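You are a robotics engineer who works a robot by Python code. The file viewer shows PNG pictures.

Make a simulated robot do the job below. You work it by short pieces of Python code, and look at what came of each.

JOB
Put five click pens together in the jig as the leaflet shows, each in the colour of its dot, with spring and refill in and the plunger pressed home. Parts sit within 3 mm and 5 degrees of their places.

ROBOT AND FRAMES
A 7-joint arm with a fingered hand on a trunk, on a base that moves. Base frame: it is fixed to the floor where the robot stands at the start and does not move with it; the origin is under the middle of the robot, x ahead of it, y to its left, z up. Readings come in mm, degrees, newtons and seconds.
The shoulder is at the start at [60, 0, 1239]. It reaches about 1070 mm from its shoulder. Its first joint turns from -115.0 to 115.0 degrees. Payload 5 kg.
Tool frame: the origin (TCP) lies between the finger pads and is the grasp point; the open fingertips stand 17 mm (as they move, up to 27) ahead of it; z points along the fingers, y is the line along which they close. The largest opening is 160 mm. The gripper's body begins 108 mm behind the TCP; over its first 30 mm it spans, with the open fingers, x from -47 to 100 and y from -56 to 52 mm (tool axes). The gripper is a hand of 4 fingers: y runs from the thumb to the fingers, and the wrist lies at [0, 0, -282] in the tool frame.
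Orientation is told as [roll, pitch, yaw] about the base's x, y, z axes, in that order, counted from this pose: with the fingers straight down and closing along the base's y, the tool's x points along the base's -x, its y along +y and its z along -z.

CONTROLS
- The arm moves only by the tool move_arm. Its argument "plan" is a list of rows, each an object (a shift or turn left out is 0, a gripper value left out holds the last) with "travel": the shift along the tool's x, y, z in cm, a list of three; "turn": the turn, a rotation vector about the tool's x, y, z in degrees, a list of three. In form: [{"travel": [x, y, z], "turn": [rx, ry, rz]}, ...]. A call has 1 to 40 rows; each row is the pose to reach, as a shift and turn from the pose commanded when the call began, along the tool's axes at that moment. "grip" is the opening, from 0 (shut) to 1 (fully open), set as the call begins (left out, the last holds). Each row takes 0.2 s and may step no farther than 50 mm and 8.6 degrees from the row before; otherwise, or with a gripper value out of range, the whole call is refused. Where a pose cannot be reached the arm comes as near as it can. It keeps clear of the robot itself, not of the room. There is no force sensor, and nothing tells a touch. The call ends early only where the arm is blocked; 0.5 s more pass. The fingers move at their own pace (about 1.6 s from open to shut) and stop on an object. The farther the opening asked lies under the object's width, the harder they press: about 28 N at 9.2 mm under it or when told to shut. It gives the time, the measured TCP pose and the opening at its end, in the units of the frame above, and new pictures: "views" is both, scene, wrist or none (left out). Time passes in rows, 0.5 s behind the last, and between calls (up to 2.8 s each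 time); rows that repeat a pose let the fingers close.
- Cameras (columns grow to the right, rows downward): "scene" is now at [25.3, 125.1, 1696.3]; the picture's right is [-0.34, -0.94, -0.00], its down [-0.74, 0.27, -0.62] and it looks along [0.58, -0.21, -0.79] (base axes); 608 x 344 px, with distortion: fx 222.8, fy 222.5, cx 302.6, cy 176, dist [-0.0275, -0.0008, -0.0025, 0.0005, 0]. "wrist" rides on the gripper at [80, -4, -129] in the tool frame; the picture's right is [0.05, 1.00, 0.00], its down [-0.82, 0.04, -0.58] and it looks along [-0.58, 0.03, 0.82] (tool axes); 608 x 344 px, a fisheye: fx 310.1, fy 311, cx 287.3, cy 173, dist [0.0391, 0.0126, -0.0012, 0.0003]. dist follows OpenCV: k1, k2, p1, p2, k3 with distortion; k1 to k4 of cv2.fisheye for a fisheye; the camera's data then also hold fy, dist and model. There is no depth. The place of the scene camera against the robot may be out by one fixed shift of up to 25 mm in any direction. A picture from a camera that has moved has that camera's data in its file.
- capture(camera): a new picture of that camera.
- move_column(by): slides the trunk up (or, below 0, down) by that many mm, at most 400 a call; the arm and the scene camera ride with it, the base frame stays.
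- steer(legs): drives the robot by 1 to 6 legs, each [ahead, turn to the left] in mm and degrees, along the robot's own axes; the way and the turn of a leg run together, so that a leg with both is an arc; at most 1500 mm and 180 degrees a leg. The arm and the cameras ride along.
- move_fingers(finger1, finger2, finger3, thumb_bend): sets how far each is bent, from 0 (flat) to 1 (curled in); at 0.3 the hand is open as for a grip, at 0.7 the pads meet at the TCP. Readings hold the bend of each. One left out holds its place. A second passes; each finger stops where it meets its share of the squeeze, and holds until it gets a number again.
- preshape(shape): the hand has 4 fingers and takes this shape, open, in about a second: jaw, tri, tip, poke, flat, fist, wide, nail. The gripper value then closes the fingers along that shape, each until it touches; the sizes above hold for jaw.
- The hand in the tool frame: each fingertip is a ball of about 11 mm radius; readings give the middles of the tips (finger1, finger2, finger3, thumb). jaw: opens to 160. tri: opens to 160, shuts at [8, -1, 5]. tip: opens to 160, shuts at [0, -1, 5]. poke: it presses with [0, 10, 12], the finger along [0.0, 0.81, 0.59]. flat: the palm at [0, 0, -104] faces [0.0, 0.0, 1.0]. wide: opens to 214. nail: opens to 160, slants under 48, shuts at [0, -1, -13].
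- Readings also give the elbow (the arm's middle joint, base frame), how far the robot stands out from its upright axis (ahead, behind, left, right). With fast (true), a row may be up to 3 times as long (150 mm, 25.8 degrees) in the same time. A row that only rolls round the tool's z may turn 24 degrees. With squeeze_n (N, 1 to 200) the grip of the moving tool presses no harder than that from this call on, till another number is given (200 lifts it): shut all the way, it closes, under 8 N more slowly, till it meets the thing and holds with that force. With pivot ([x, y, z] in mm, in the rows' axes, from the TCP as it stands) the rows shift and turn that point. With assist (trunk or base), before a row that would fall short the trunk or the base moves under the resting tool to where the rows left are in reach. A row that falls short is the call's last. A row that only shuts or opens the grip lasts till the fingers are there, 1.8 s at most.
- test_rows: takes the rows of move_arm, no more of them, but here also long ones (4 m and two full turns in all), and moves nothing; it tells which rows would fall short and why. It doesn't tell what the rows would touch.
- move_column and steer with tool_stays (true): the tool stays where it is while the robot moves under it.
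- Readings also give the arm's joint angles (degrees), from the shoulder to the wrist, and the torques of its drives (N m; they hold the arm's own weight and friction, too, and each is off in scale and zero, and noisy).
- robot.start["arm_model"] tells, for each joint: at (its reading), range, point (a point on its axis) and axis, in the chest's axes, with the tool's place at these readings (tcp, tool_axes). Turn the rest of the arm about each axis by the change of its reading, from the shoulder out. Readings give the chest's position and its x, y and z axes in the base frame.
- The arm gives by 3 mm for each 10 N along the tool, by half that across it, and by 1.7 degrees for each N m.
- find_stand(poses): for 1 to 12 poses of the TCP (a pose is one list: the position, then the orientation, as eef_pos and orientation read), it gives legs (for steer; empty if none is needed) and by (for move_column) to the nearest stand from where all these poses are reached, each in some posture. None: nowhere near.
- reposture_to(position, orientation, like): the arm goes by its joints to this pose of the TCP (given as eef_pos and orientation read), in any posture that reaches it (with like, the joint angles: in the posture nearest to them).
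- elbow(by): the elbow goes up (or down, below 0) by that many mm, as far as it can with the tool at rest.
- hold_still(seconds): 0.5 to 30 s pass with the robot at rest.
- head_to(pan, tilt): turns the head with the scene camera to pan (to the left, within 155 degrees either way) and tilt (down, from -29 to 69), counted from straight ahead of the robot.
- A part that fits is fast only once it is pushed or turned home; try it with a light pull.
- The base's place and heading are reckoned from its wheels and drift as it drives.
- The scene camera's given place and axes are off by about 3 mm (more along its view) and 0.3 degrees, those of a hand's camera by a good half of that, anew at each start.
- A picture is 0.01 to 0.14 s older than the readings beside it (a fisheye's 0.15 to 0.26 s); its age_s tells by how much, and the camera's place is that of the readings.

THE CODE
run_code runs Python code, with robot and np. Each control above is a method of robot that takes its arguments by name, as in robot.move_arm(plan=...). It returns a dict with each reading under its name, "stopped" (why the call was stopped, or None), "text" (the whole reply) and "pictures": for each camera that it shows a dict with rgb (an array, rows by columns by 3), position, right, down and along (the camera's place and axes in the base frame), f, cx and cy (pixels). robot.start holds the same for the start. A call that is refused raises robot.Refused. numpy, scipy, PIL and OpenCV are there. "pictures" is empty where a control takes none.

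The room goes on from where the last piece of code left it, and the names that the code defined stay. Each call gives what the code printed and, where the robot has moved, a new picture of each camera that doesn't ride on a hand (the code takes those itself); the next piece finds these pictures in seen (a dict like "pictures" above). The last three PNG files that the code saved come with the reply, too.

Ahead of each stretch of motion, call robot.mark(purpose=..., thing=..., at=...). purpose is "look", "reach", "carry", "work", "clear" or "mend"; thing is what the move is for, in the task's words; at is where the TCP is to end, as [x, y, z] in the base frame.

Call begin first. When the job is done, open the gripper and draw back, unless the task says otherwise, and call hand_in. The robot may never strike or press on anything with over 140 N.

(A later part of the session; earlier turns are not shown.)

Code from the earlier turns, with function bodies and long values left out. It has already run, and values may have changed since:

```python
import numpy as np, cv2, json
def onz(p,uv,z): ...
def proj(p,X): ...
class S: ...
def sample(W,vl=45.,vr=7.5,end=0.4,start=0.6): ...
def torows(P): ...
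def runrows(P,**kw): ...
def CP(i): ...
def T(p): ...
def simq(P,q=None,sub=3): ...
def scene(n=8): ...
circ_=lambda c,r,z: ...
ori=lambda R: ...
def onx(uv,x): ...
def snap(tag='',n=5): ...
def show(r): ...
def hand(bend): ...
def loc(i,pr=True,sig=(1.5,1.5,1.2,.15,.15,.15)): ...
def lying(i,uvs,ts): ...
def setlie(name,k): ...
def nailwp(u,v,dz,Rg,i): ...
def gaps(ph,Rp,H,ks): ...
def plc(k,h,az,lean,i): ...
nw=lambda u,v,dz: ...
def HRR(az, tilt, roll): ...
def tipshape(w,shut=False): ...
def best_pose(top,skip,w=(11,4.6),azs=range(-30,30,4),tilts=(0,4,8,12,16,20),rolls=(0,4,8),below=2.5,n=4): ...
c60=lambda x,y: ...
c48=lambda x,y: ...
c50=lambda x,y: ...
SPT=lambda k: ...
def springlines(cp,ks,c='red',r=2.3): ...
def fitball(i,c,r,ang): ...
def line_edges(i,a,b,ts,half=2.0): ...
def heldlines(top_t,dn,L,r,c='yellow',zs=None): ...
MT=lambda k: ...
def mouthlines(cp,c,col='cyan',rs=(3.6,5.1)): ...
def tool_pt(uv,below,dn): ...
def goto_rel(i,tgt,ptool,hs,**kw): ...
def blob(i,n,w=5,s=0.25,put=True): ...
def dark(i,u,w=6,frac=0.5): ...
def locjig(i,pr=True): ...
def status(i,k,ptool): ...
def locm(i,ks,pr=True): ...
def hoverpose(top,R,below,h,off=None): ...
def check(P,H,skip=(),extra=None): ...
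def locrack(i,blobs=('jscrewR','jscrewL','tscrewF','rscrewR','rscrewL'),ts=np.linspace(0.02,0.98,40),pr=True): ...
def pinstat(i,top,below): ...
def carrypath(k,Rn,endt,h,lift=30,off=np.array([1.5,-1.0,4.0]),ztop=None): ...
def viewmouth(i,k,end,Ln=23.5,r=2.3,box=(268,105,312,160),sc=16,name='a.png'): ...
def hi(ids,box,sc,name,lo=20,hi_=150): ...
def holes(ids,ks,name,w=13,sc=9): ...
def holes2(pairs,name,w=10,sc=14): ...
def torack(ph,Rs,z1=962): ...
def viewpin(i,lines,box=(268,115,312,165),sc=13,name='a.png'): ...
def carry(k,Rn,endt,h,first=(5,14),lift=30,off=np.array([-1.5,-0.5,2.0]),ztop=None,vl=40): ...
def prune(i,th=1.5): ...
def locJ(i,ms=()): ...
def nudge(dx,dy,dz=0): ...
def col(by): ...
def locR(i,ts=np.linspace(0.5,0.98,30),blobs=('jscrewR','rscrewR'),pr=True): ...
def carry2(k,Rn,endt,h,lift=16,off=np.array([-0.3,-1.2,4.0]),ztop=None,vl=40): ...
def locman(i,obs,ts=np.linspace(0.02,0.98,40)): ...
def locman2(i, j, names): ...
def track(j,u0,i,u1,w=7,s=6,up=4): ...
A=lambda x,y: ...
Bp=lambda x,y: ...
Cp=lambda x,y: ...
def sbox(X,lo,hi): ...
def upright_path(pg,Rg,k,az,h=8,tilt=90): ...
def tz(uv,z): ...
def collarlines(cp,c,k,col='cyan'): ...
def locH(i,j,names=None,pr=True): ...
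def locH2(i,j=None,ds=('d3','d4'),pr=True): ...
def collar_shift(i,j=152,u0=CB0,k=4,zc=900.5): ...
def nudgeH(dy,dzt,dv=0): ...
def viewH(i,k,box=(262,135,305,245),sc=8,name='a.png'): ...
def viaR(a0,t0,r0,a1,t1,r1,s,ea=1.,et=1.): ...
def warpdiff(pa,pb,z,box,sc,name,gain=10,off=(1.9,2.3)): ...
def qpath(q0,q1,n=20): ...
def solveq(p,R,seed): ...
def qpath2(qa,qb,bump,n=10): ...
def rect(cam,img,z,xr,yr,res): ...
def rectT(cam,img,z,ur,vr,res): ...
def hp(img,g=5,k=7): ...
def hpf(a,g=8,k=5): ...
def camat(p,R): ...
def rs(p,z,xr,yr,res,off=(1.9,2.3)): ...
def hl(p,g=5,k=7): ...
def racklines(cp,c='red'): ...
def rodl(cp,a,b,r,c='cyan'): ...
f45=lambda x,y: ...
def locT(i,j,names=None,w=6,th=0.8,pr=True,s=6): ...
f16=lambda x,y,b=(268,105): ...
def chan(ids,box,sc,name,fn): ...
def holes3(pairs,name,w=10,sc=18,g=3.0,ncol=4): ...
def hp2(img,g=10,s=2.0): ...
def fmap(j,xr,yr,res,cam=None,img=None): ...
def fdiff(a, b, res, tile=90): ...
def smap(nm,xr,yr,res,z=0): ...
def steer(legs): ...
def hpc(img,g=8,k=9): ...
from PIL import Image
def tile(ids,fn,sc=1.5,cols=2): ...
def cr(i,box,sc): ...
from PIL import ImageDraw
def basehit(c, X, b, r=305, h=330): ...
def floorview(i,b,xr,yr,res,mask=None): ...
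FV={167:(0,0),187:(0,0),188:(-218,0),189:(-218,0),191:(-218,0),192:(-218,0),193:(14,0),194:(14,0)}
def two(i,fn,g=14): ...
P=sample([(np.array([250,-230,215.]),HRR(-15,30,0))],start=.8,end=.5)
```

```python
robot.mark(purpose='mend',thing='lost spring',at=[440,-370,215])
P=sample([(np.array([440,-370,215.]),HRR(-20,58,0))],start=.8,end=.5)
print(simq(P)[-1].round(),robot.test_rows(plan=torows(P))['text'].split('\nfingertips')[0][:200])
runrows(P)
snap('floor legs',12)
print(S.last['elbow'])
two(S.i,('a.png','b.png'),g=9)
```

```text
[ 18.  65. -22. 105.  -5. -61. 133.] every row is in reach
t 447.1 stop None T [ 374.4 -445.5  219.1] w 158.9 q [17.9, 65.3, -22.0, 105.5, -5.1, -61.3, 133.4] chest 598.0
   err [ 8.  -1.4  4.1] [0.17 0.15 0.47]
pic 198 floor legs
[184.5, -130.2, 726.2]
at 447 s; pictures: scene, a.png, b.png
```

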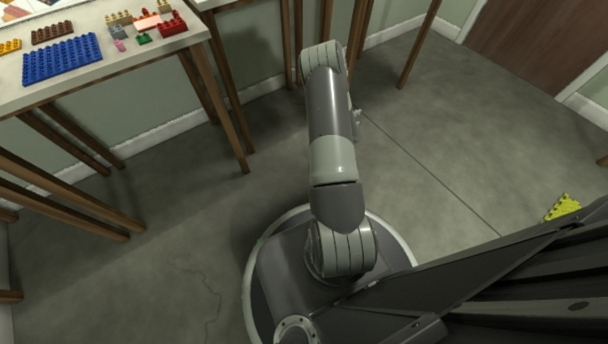

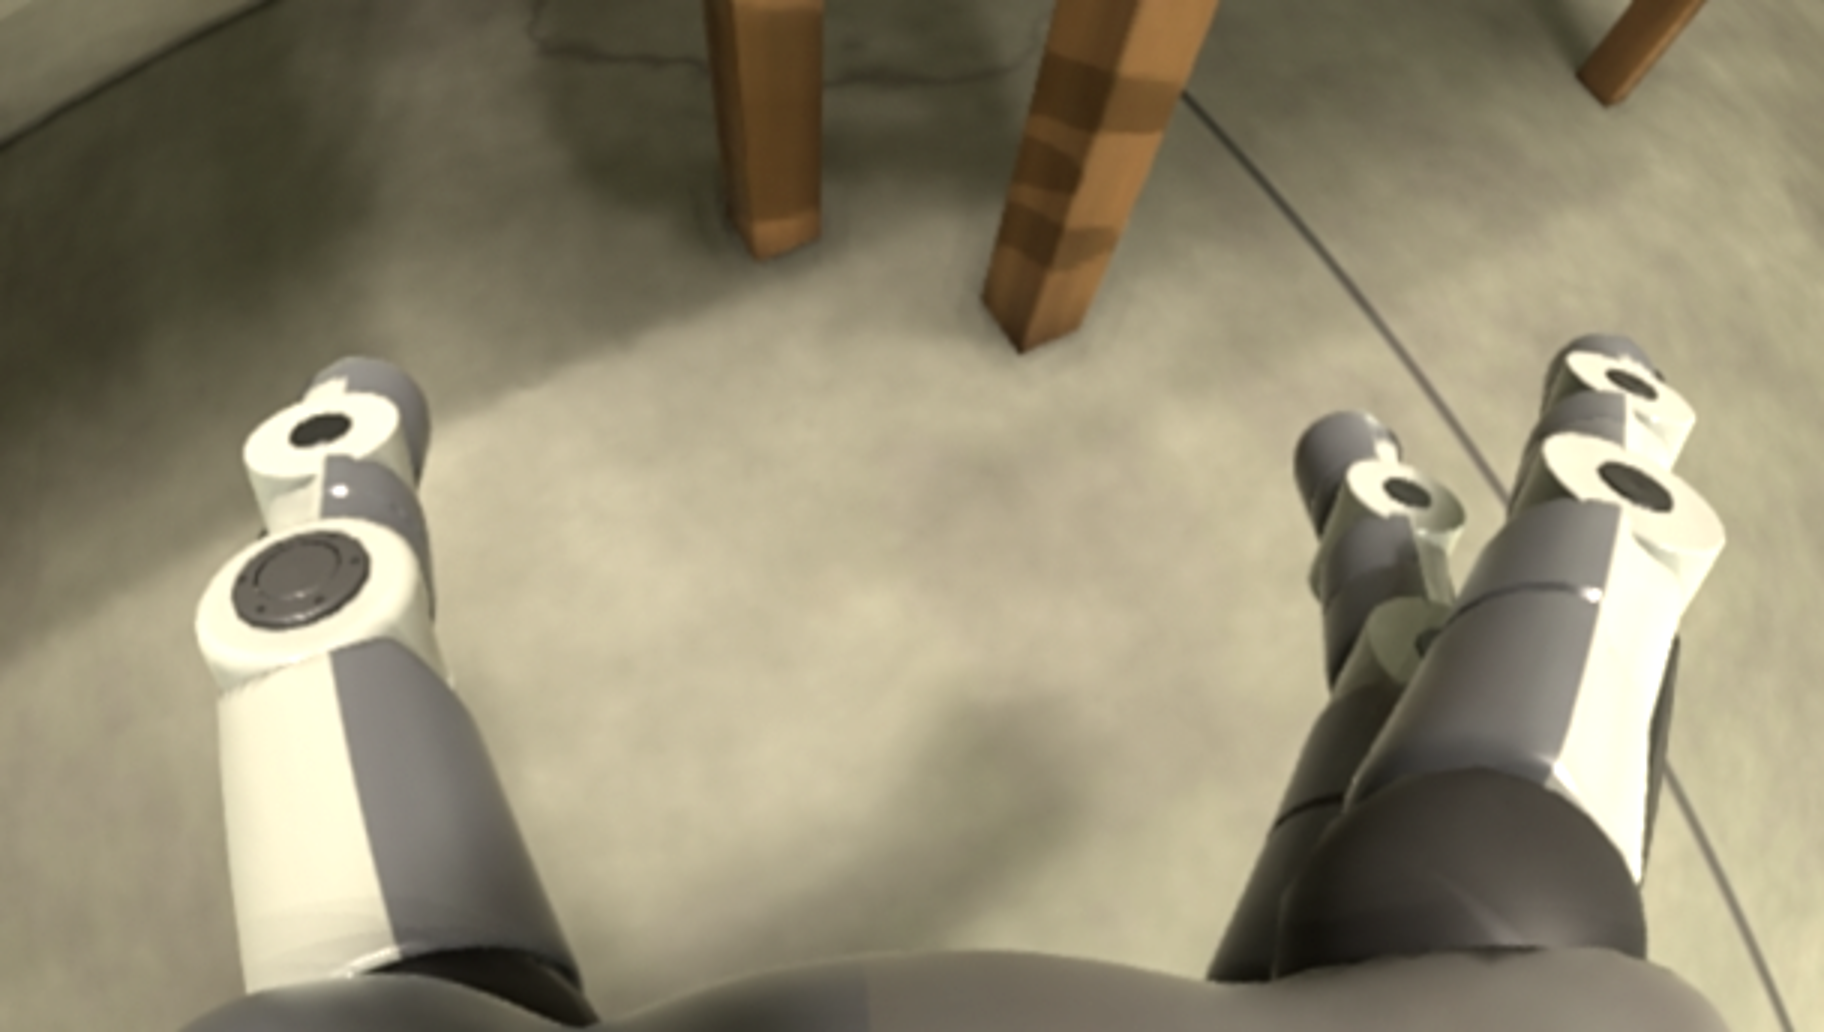

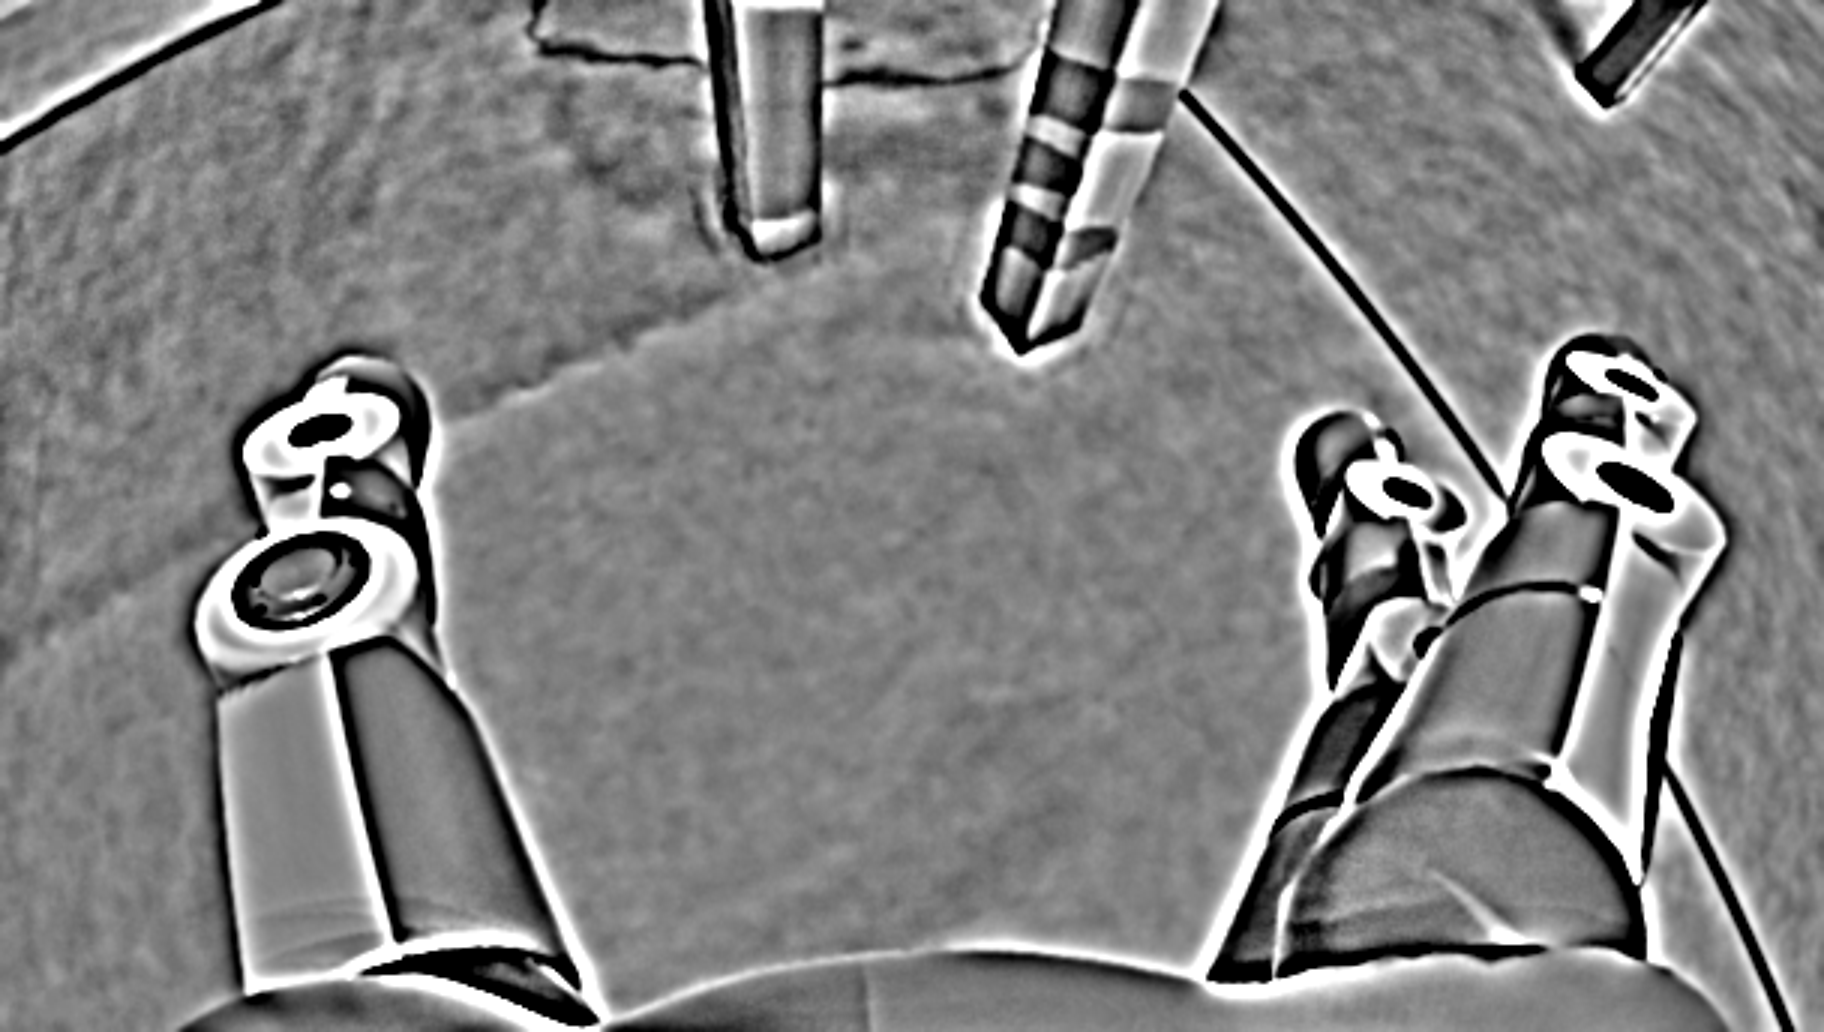

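```python
X1=onz(CP(198),(283.5,15),2);print(X1,T(X1))
cells=[]
for i in (198,196,195,191,189):
    c=CP(i);uv=proj(c,X1)[0];print(i,uv.round(),round(np.linalg.norm(X1-c['position'])))
    x,y=int(uv[0]),int(uv[1])
    a=np.pad(S.pics[i]['rgb'],((30,30),(30,30),(0,0)),'edge')[y:y+60,x:x+60].astype(float)
    m=np.median(a[22:38,22:38].reshape(-1,3),0)
    a=np.clip(128+(a-m)*7,0,255).astype(np.uint8)
    im=Image.fromarray(a).resize((600,600),Image.BICUBIC);ImageDraw.Draw(im).text((2,2),f'{i}',fill=(255,0,0));cells.append(im)
W=Image.new('RGB',(1800,1200))
for n,im in enumerate(cells): W.paste(im,((n%3)*600,(n//3)*600))
W.save('a.png')
```

```text
[[ 803.77 -486.33    2.  ]] [[ 703.86 -622.21    2.  ]]
198 [284.  15.] 568
196 [565.  80.] 779
195 [504. 129.] 910
191 [476. 103.] 621
189 [404. 146.] 926
at 447 s; pictures: a.png
```

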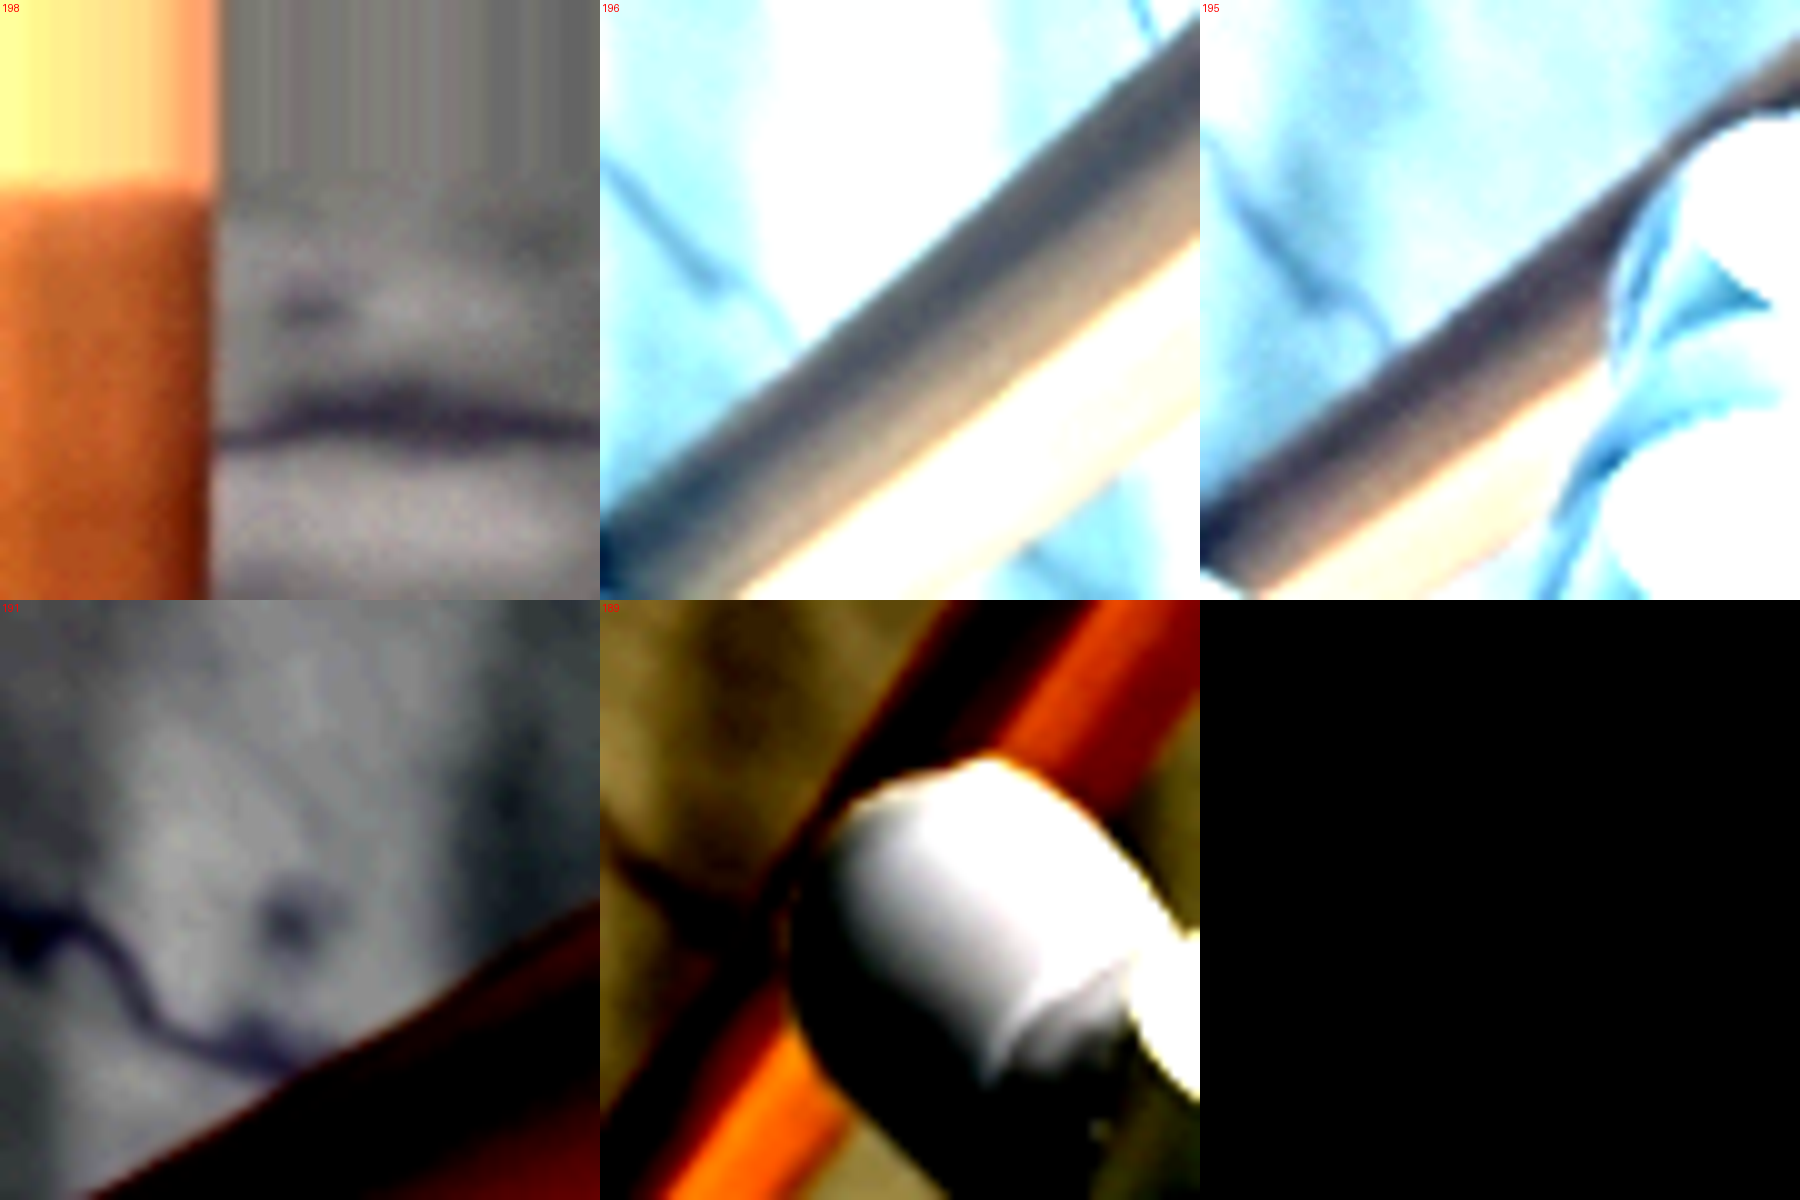

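```python
robot.mark(purpose='mend',thing='lost spring',at=[400,-680,215])
P=sample([(np.array([385,-530,215.]),HRR(-23,60,0)),(np.array([400,-680,215.]),HRR(-22,66,0))],start=.8,end=.5)
print(simq(P)[-1].round(),robot.test_rows(plan=torows(P))['text'].split('\nfingertips')[0][:200])
runrows(P)
snap('floor legs R',12)
print(S.last['elbow'])
two(S.i,('a.png','b.png'),g=9)
```

```text
[ 47.  86. -28.  57. -30. -60. 158.] every row is in reach
t 449.1 stop None T [ 281.5 -744.   218.1] w 158.9 q [46.9, 86.8, -28.1, 55.4, -30.4, -59.3, 158.3] chest 597.1
   err [10.  -1.7  3.1] [0.3  0.09 0.35]
pic 199 floor legs R
[85.7, -297.8, 586.7]
at 449 s; pictures: scene, a.png, b.png
```

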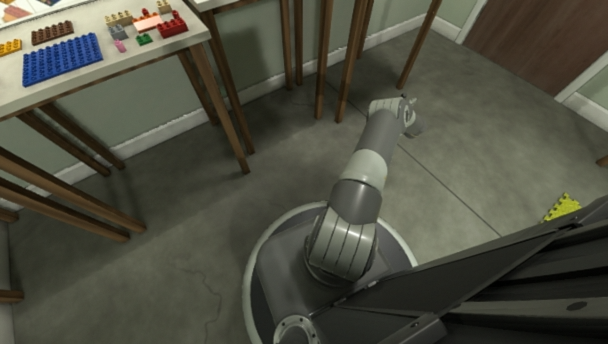

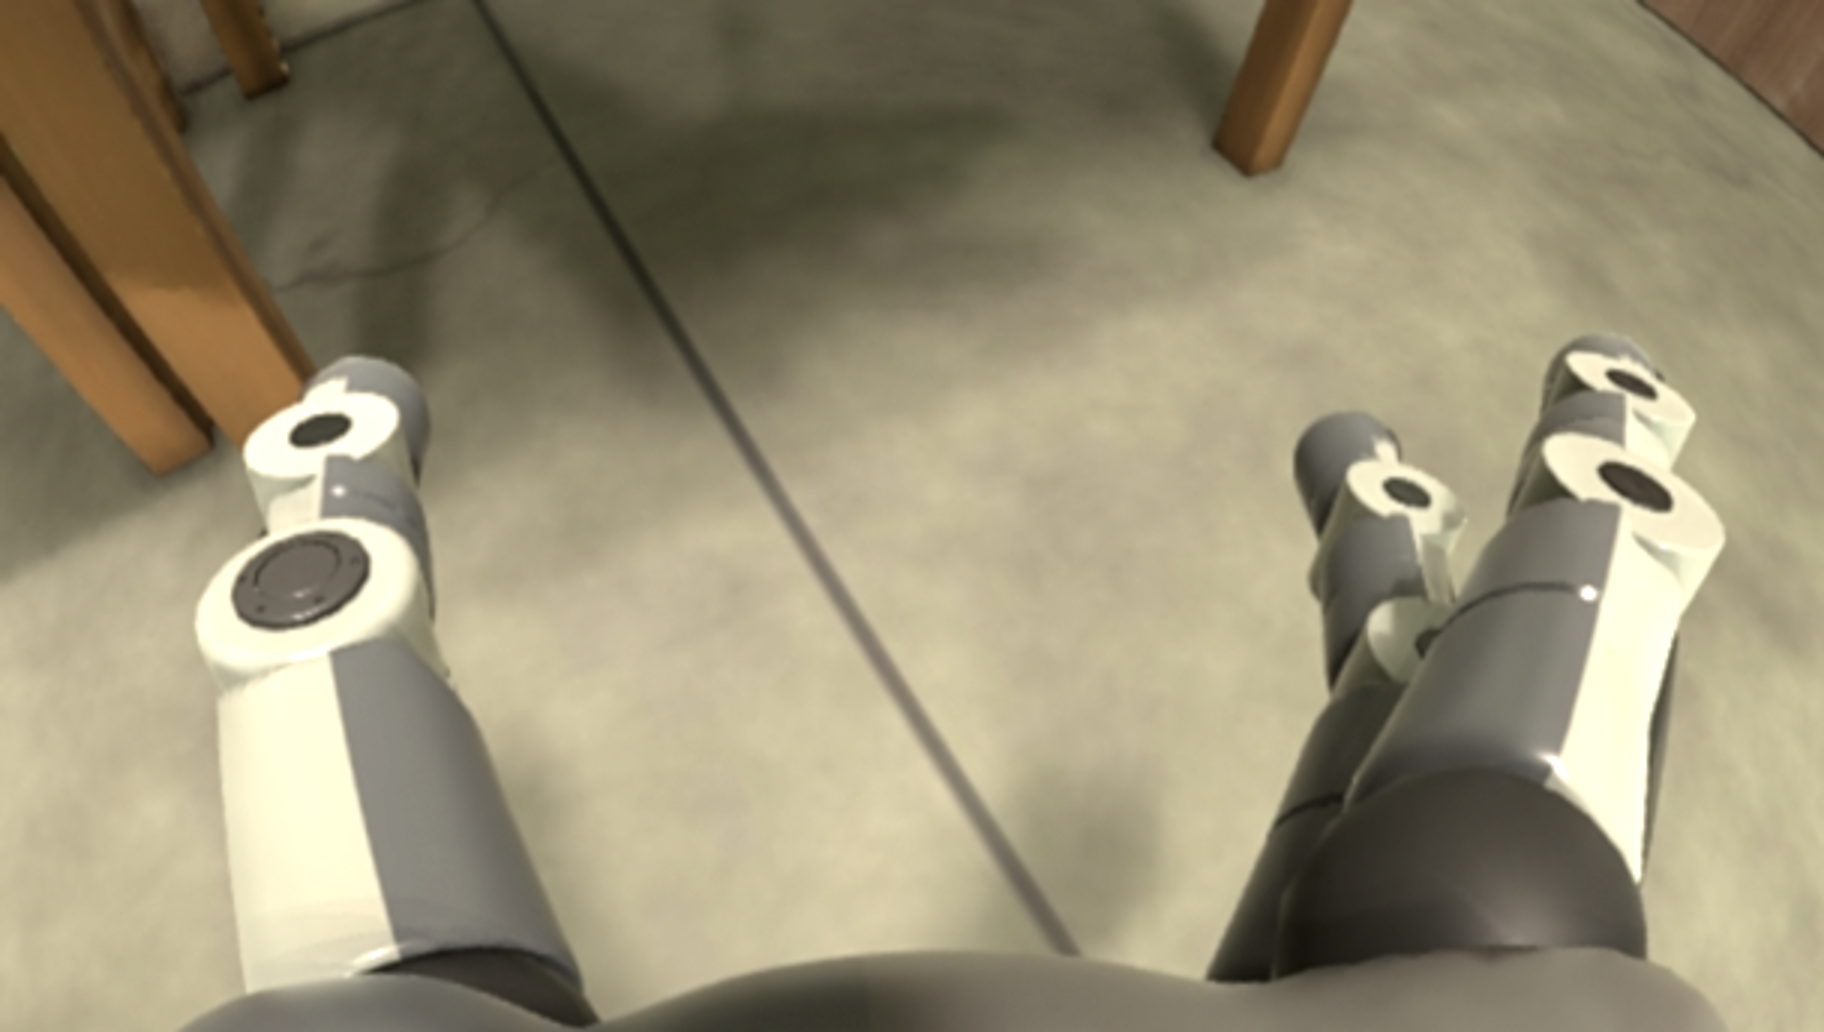

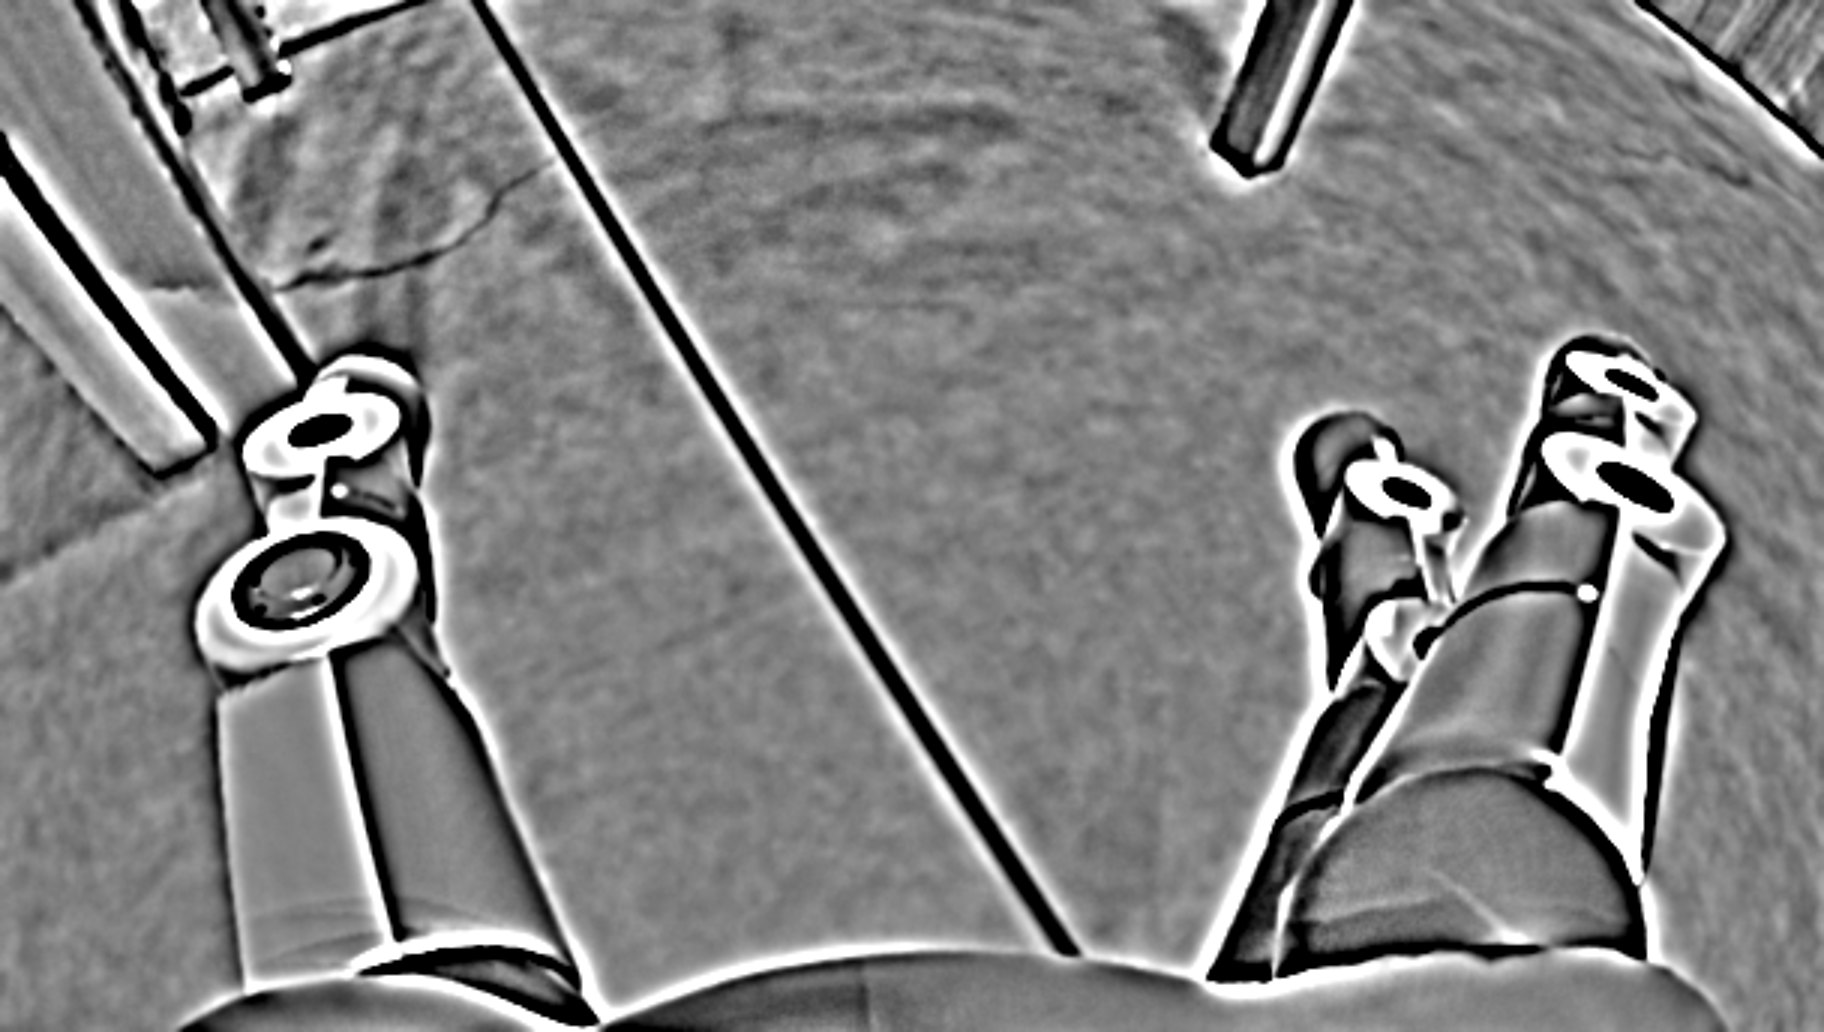

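```python
HM2=np.zeros((344,608),np.uint8)
for poly in ([(245,1032),(215,690),(192,615),(230,555),(258,535),(240,450),(300,380),(350,352),(410,375),(435,430),(440,650),(500,770),(590,1000),(600,1032)],[(1200,1032),(1205,975),(1270,820),(1325,700),(1305,570),(1290,450),(1340,406),(1400,430),(1470,510),(1460,580),(1505,500),(1550,360),(1600,330),(1660,365),(1698,415),(1690,480),(1728,535),(1685,640),(1650,880),(1650,960),(1740,1032)],[(170,1032),(245,985),(400,965),(600,1015),(760,962),(970,945),(1200,978),(1500,940),(1650,960),(1740,1032)]):
    cv2.fillPoly(HM2,[(np.array(poly)/3).round().astype(np.int32)],1)
HM2=cv2.dilate(HM2,np.ones((5,5),np.uint8))
FV2={i:(-224,4) for i in (195,196,197,198,199)}
def cover(fn='a.png',xr=(-900,1200),yr=(-1400,1000),res=3):
    best=None
    for i,b in list(FV.items())+list(FV2.items()):
        m,rr=floorview(i,b,xr,yr,res,HM2 if (i in FV2 or i==167) else None)
        if best is None: best=rr;M=m
        else: s=rr<best;best=np.where(s,rr,best);M=np.where(s[...,None],m,M)
    M[best>90]=0
    cm=cv2.applyColorMap(np.clip((best-1)/4*255,0,255).astype(np.uint8),cv2.COLORMAP_JET)[...,::-1].copy();cm[best>90]=0
    out=np.hstack([np.clip(M*1.4,0,255).astype(np.uint8),cm]).copy()
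    for x in range(-800,1201,200): cv2.putText(out,str(x),(0,int((xr[1]-x)/res)),0,.45,(255,255,0))
    for y in range(-1400,1001,200):
        for o in (0,M.shape[1]): cv2.putText(out,str(y),(o+int((yr[1]-y)/res)-12,12),0,.4,(255,255,0))
    Image.fromarray(out).save(fn)
cover()
ps13=scene(16)
a=ps13['avg'];l=np.log(a.mean(2).astype(np.float32)+6);d=l-cv2.medianBlur(l,5)
Image.fromarray(np.clip(128+d*128*16,0,255).astype(np.uint8)).resize((1824,1032),Image.BICUBIC).save('b.png')
```

```text
at 449 s; pictures: a.png, b.png
```

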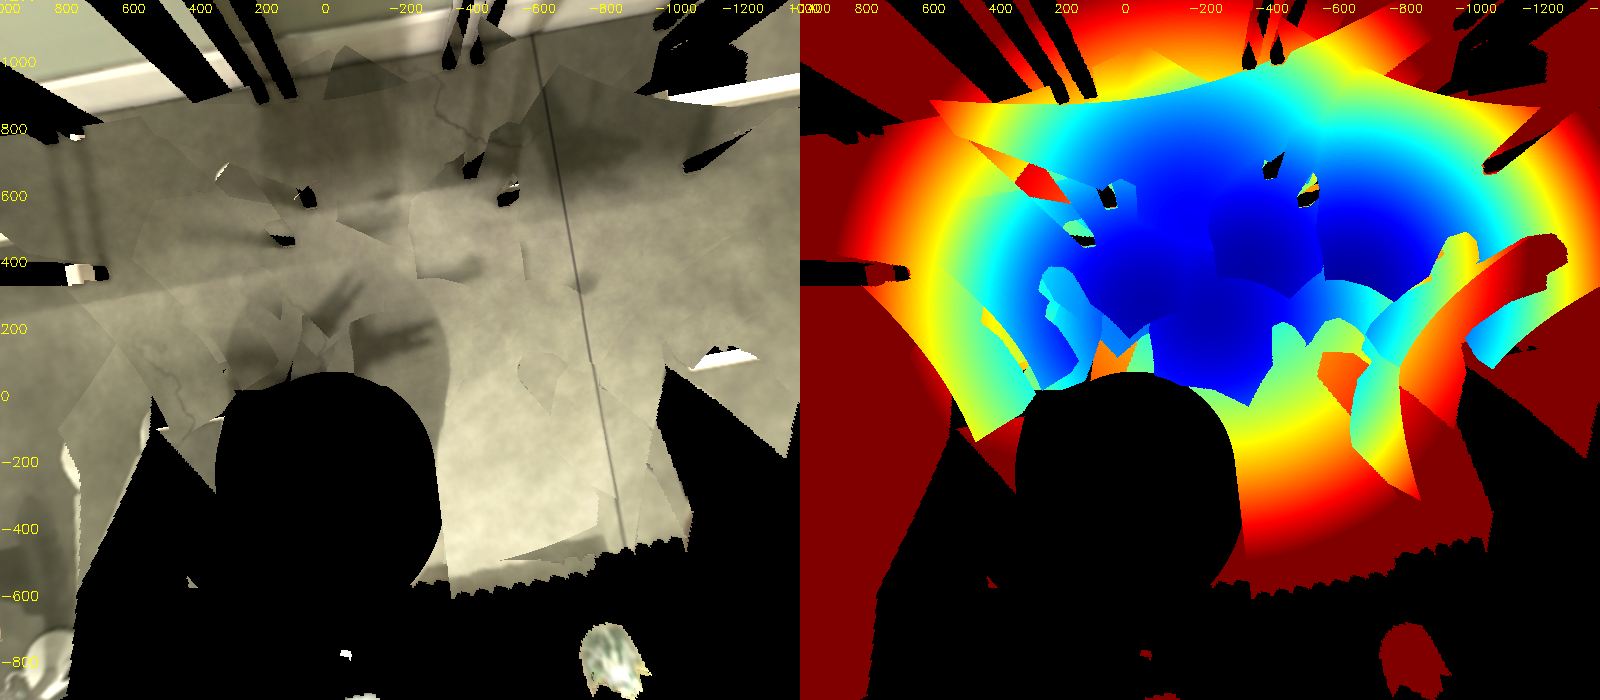

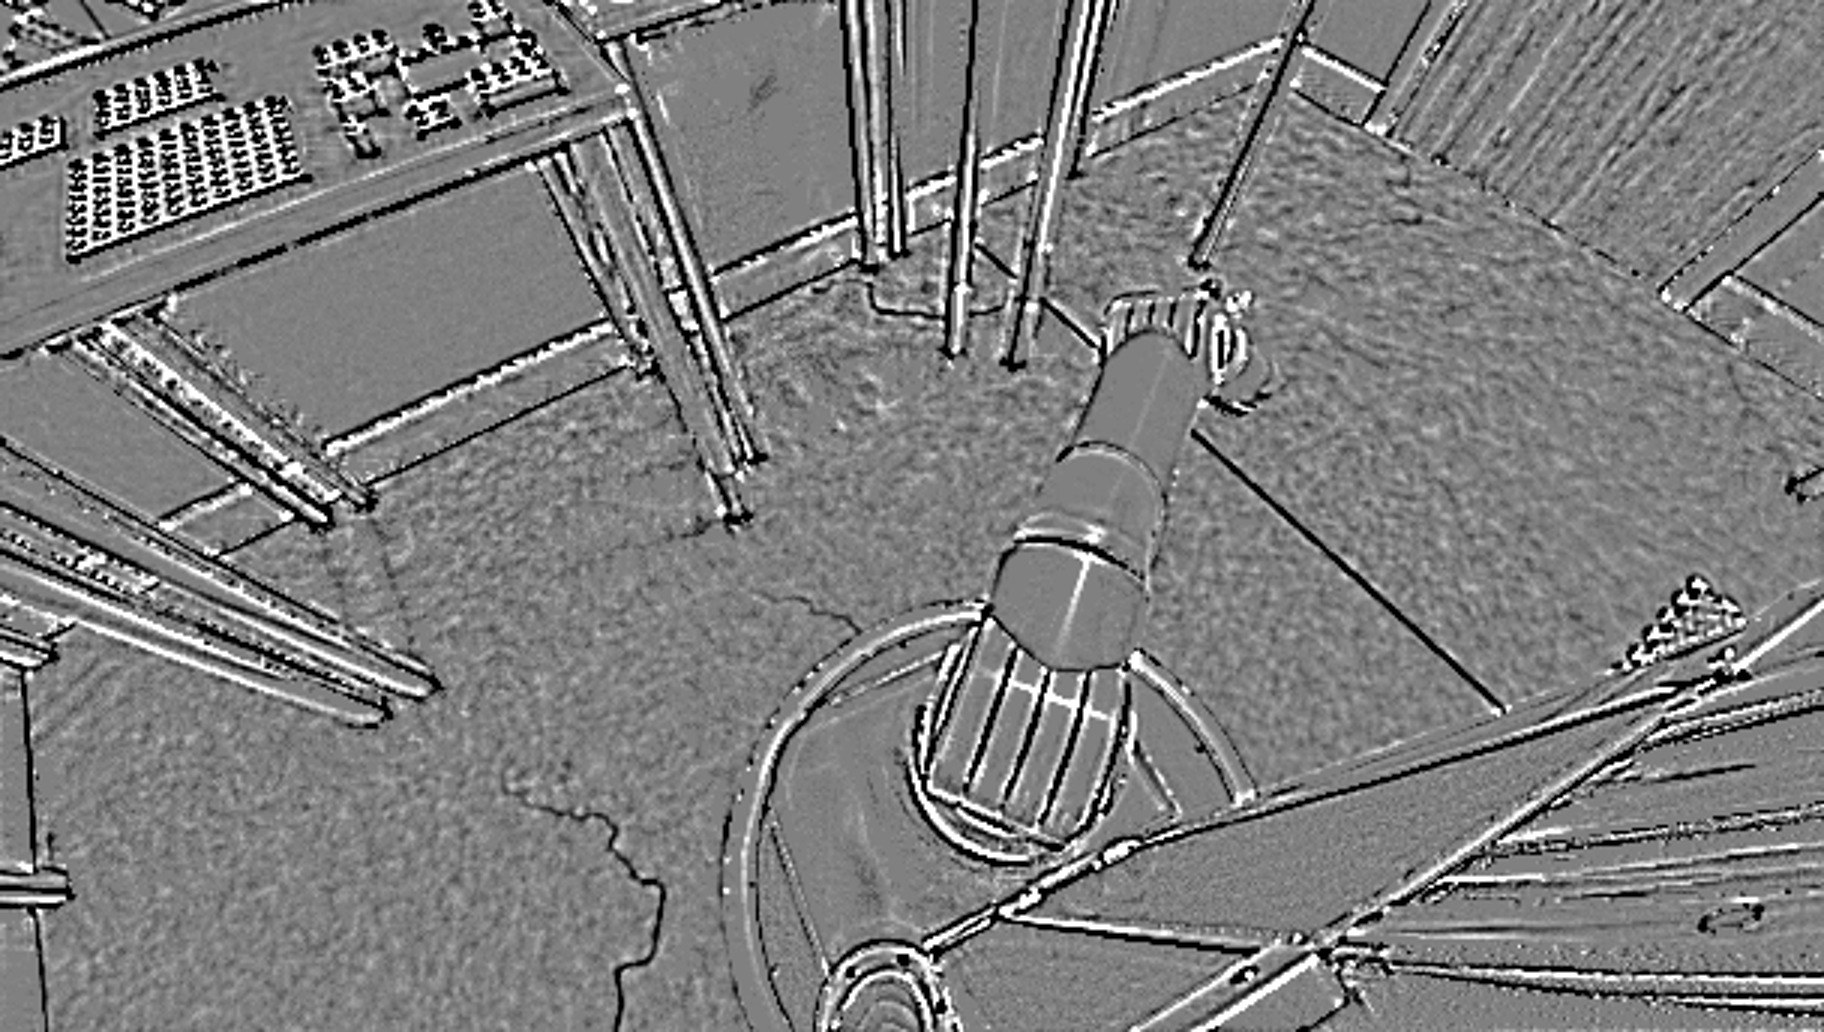

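```python
robot.mark(purpose='mend',thing='lost spring',at=[40,-600,235])
P=sample([(np.array([40,-600,235.]),HRR(-68,42,0))],start=.8,end=.5)
print(simq(P)[-1].round(),robot.test_rows(plan=torows(P))['text'].split('\nfingertips')[0][:200])
runrows(P)
snap('floor right',12);FV2[S.i]=(-224,4)
two(S.i,('a.png','b.png'),g=12)
```

```text
[ 39.  59. -37. 117. -20. -43. 153.] every row is in reach
t 451.4 stop None T [ -60.8 -600.2  237.5] w 158.9 q [41.8, 57.2, -34.1, 116.8, -18.4, -42.9, 148.9] chest 597.6
   err [ 7.5 -1.4  2.5] [-0.04 -0.18  0.43]
pic 200 floor right
at 451 s; pictures: scene, a.png, b.png
```

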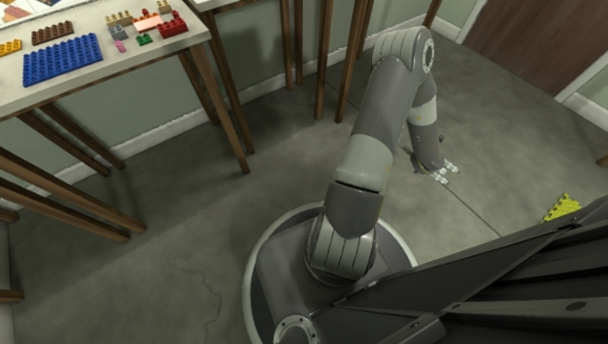

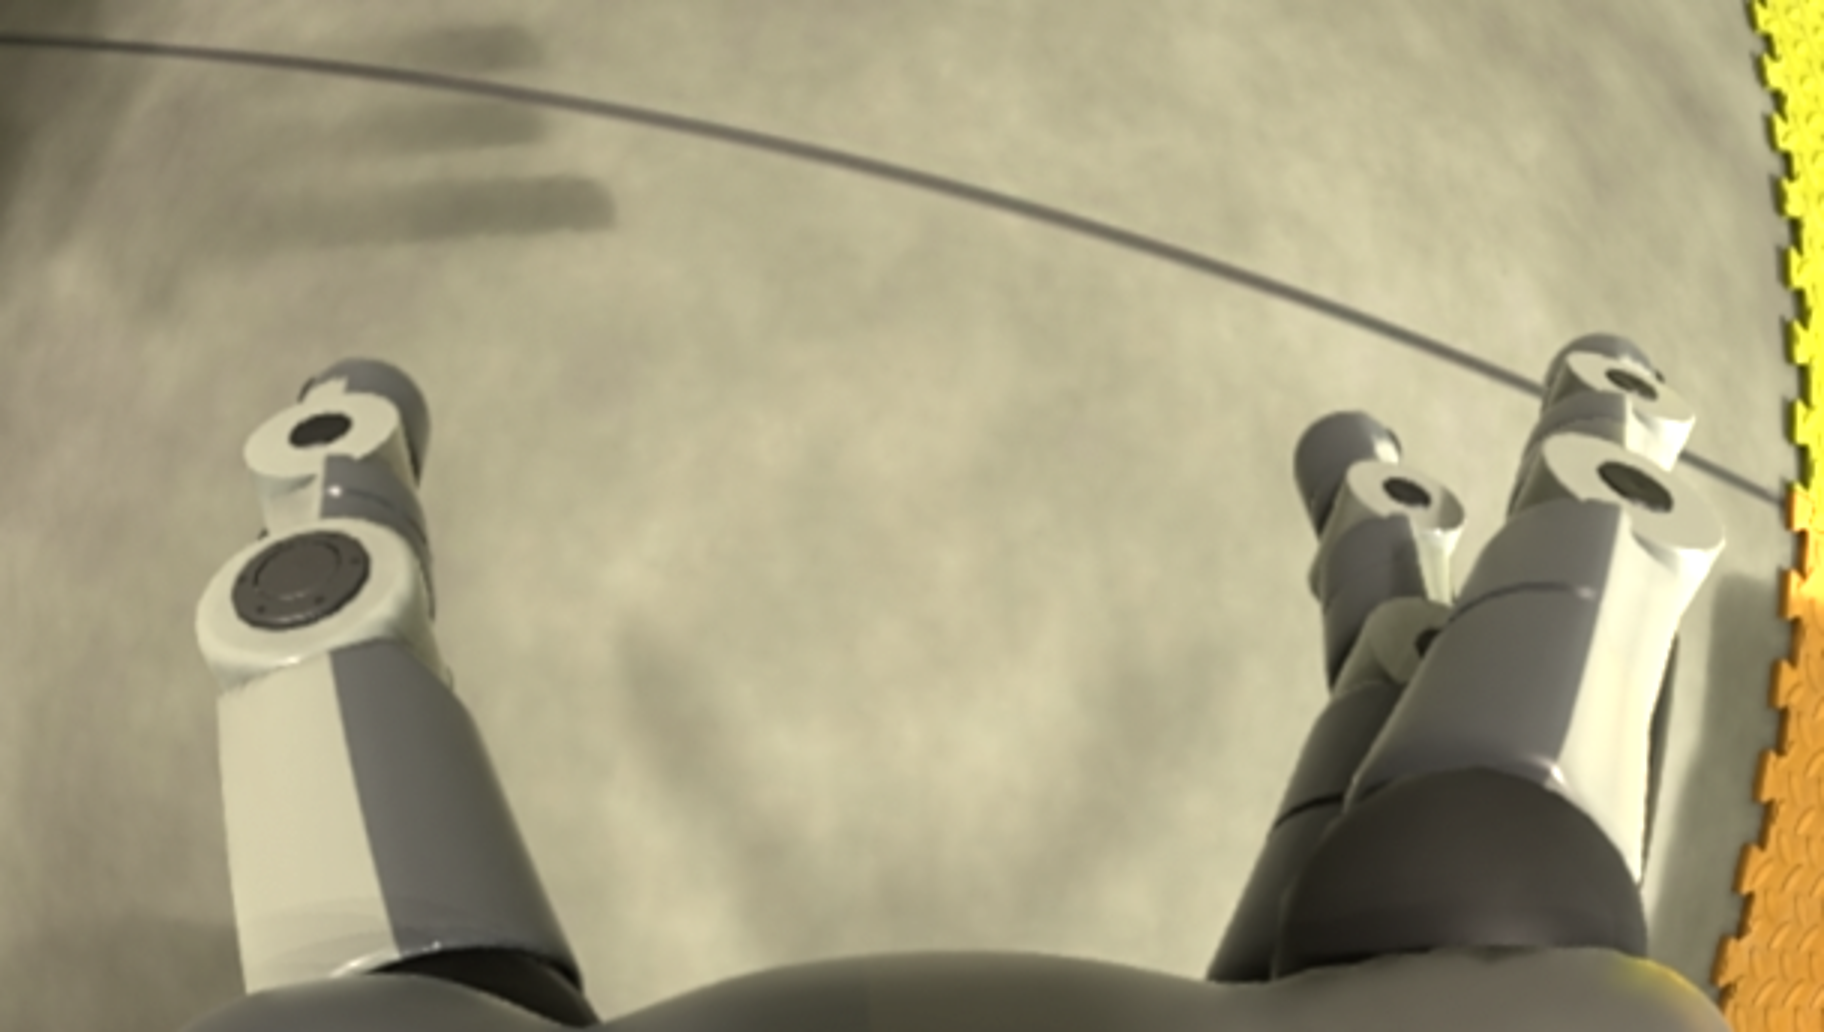

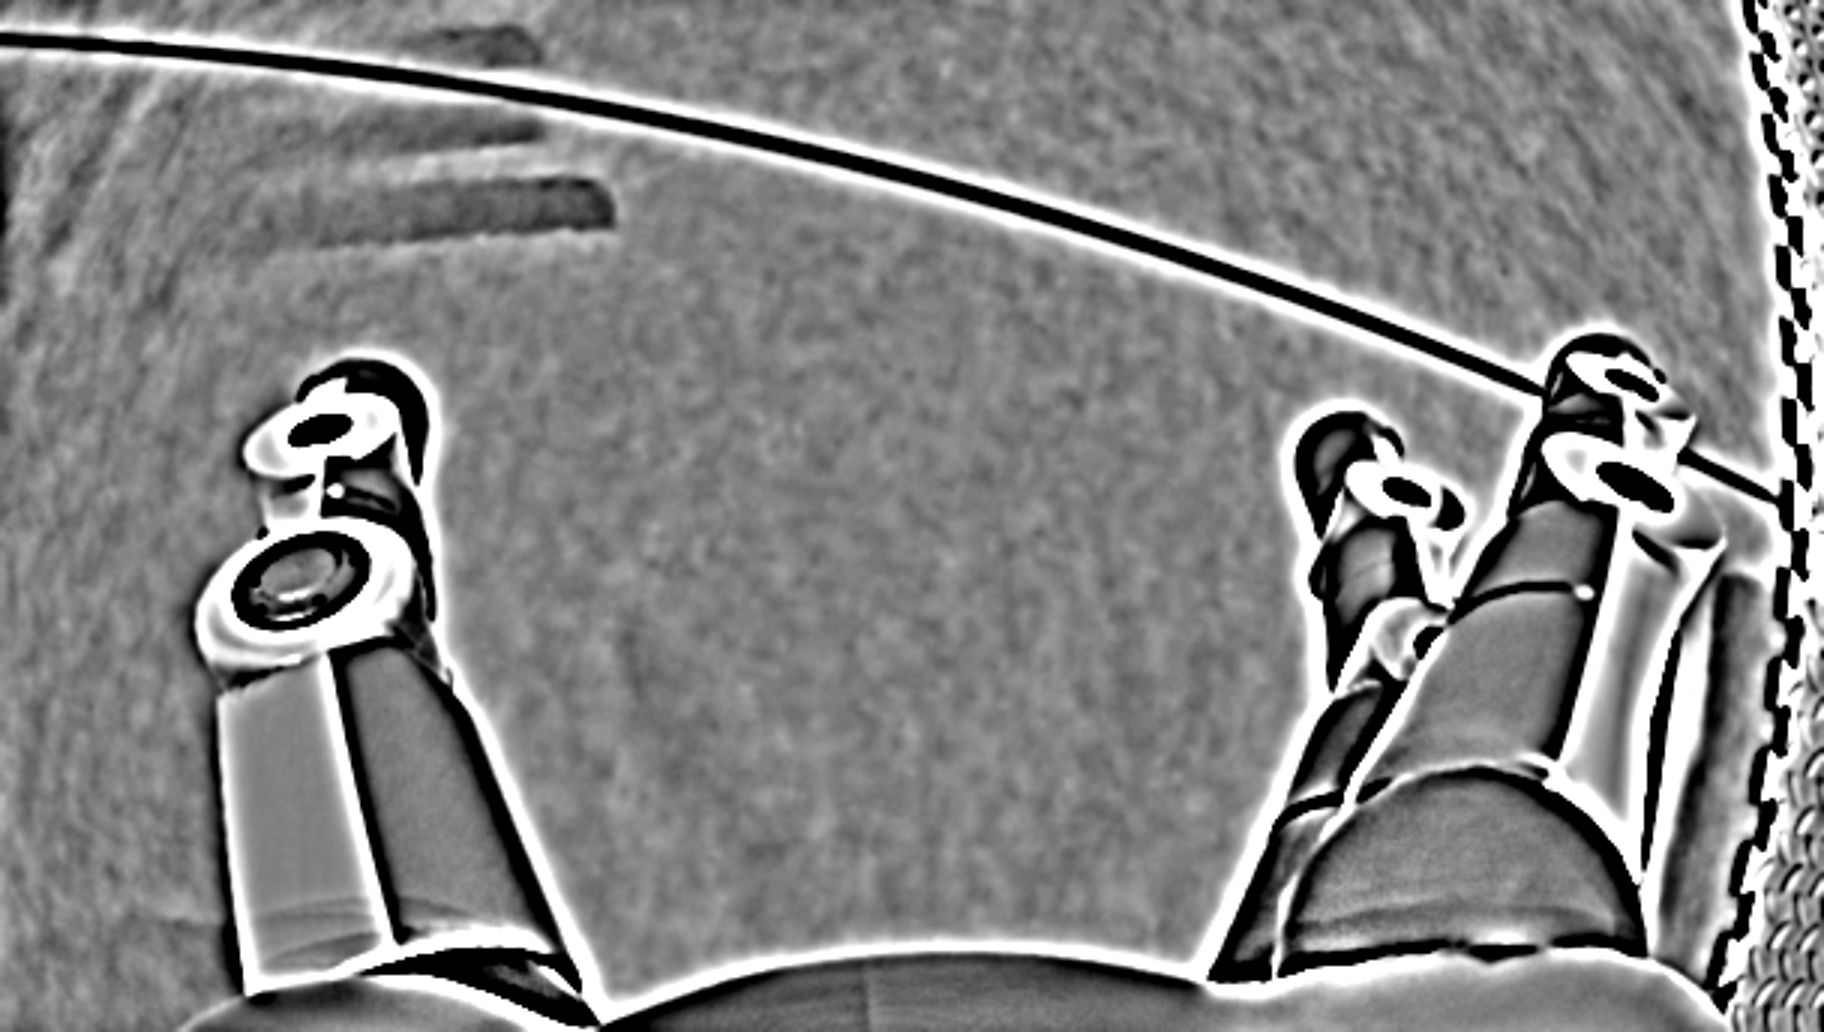

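```python
robot.mark(purpose='mend',thing='lost spring',at=[-300,-500,235])
P=sample([(np.array([-140,-560,235.]),HRR(-85,33,0)),(np.array([-300,-500,235.]),HRR(-105,24,0))],start=.8,end=.5)
print(simq(P)[-1].round(),robot.test_rows(plan=torows(P))['text'].split('\nfingertips')[0][:200])
runrows(P)
snap('floor mat',12);FV2[S.i]=(-224,4)
two(S.i,('a.png','b.png'),g=12)
```

```text
[ 72.  48. -36. 127. -50. -29. 169.] every row is in reach
t 453.6 stop None T [-377.9 -442.   240.9] w 158.9 q [85.3, 41.8, -20.6, 127.0, -40.2, -18.1, 147.1] chest 596.5
   err [ 7.2 -2.4  5.9] [ 0.1  -0.03  0.4 ]
pic 201 floor mat
at 454 s; pictures: scene, a.png, b.png
```

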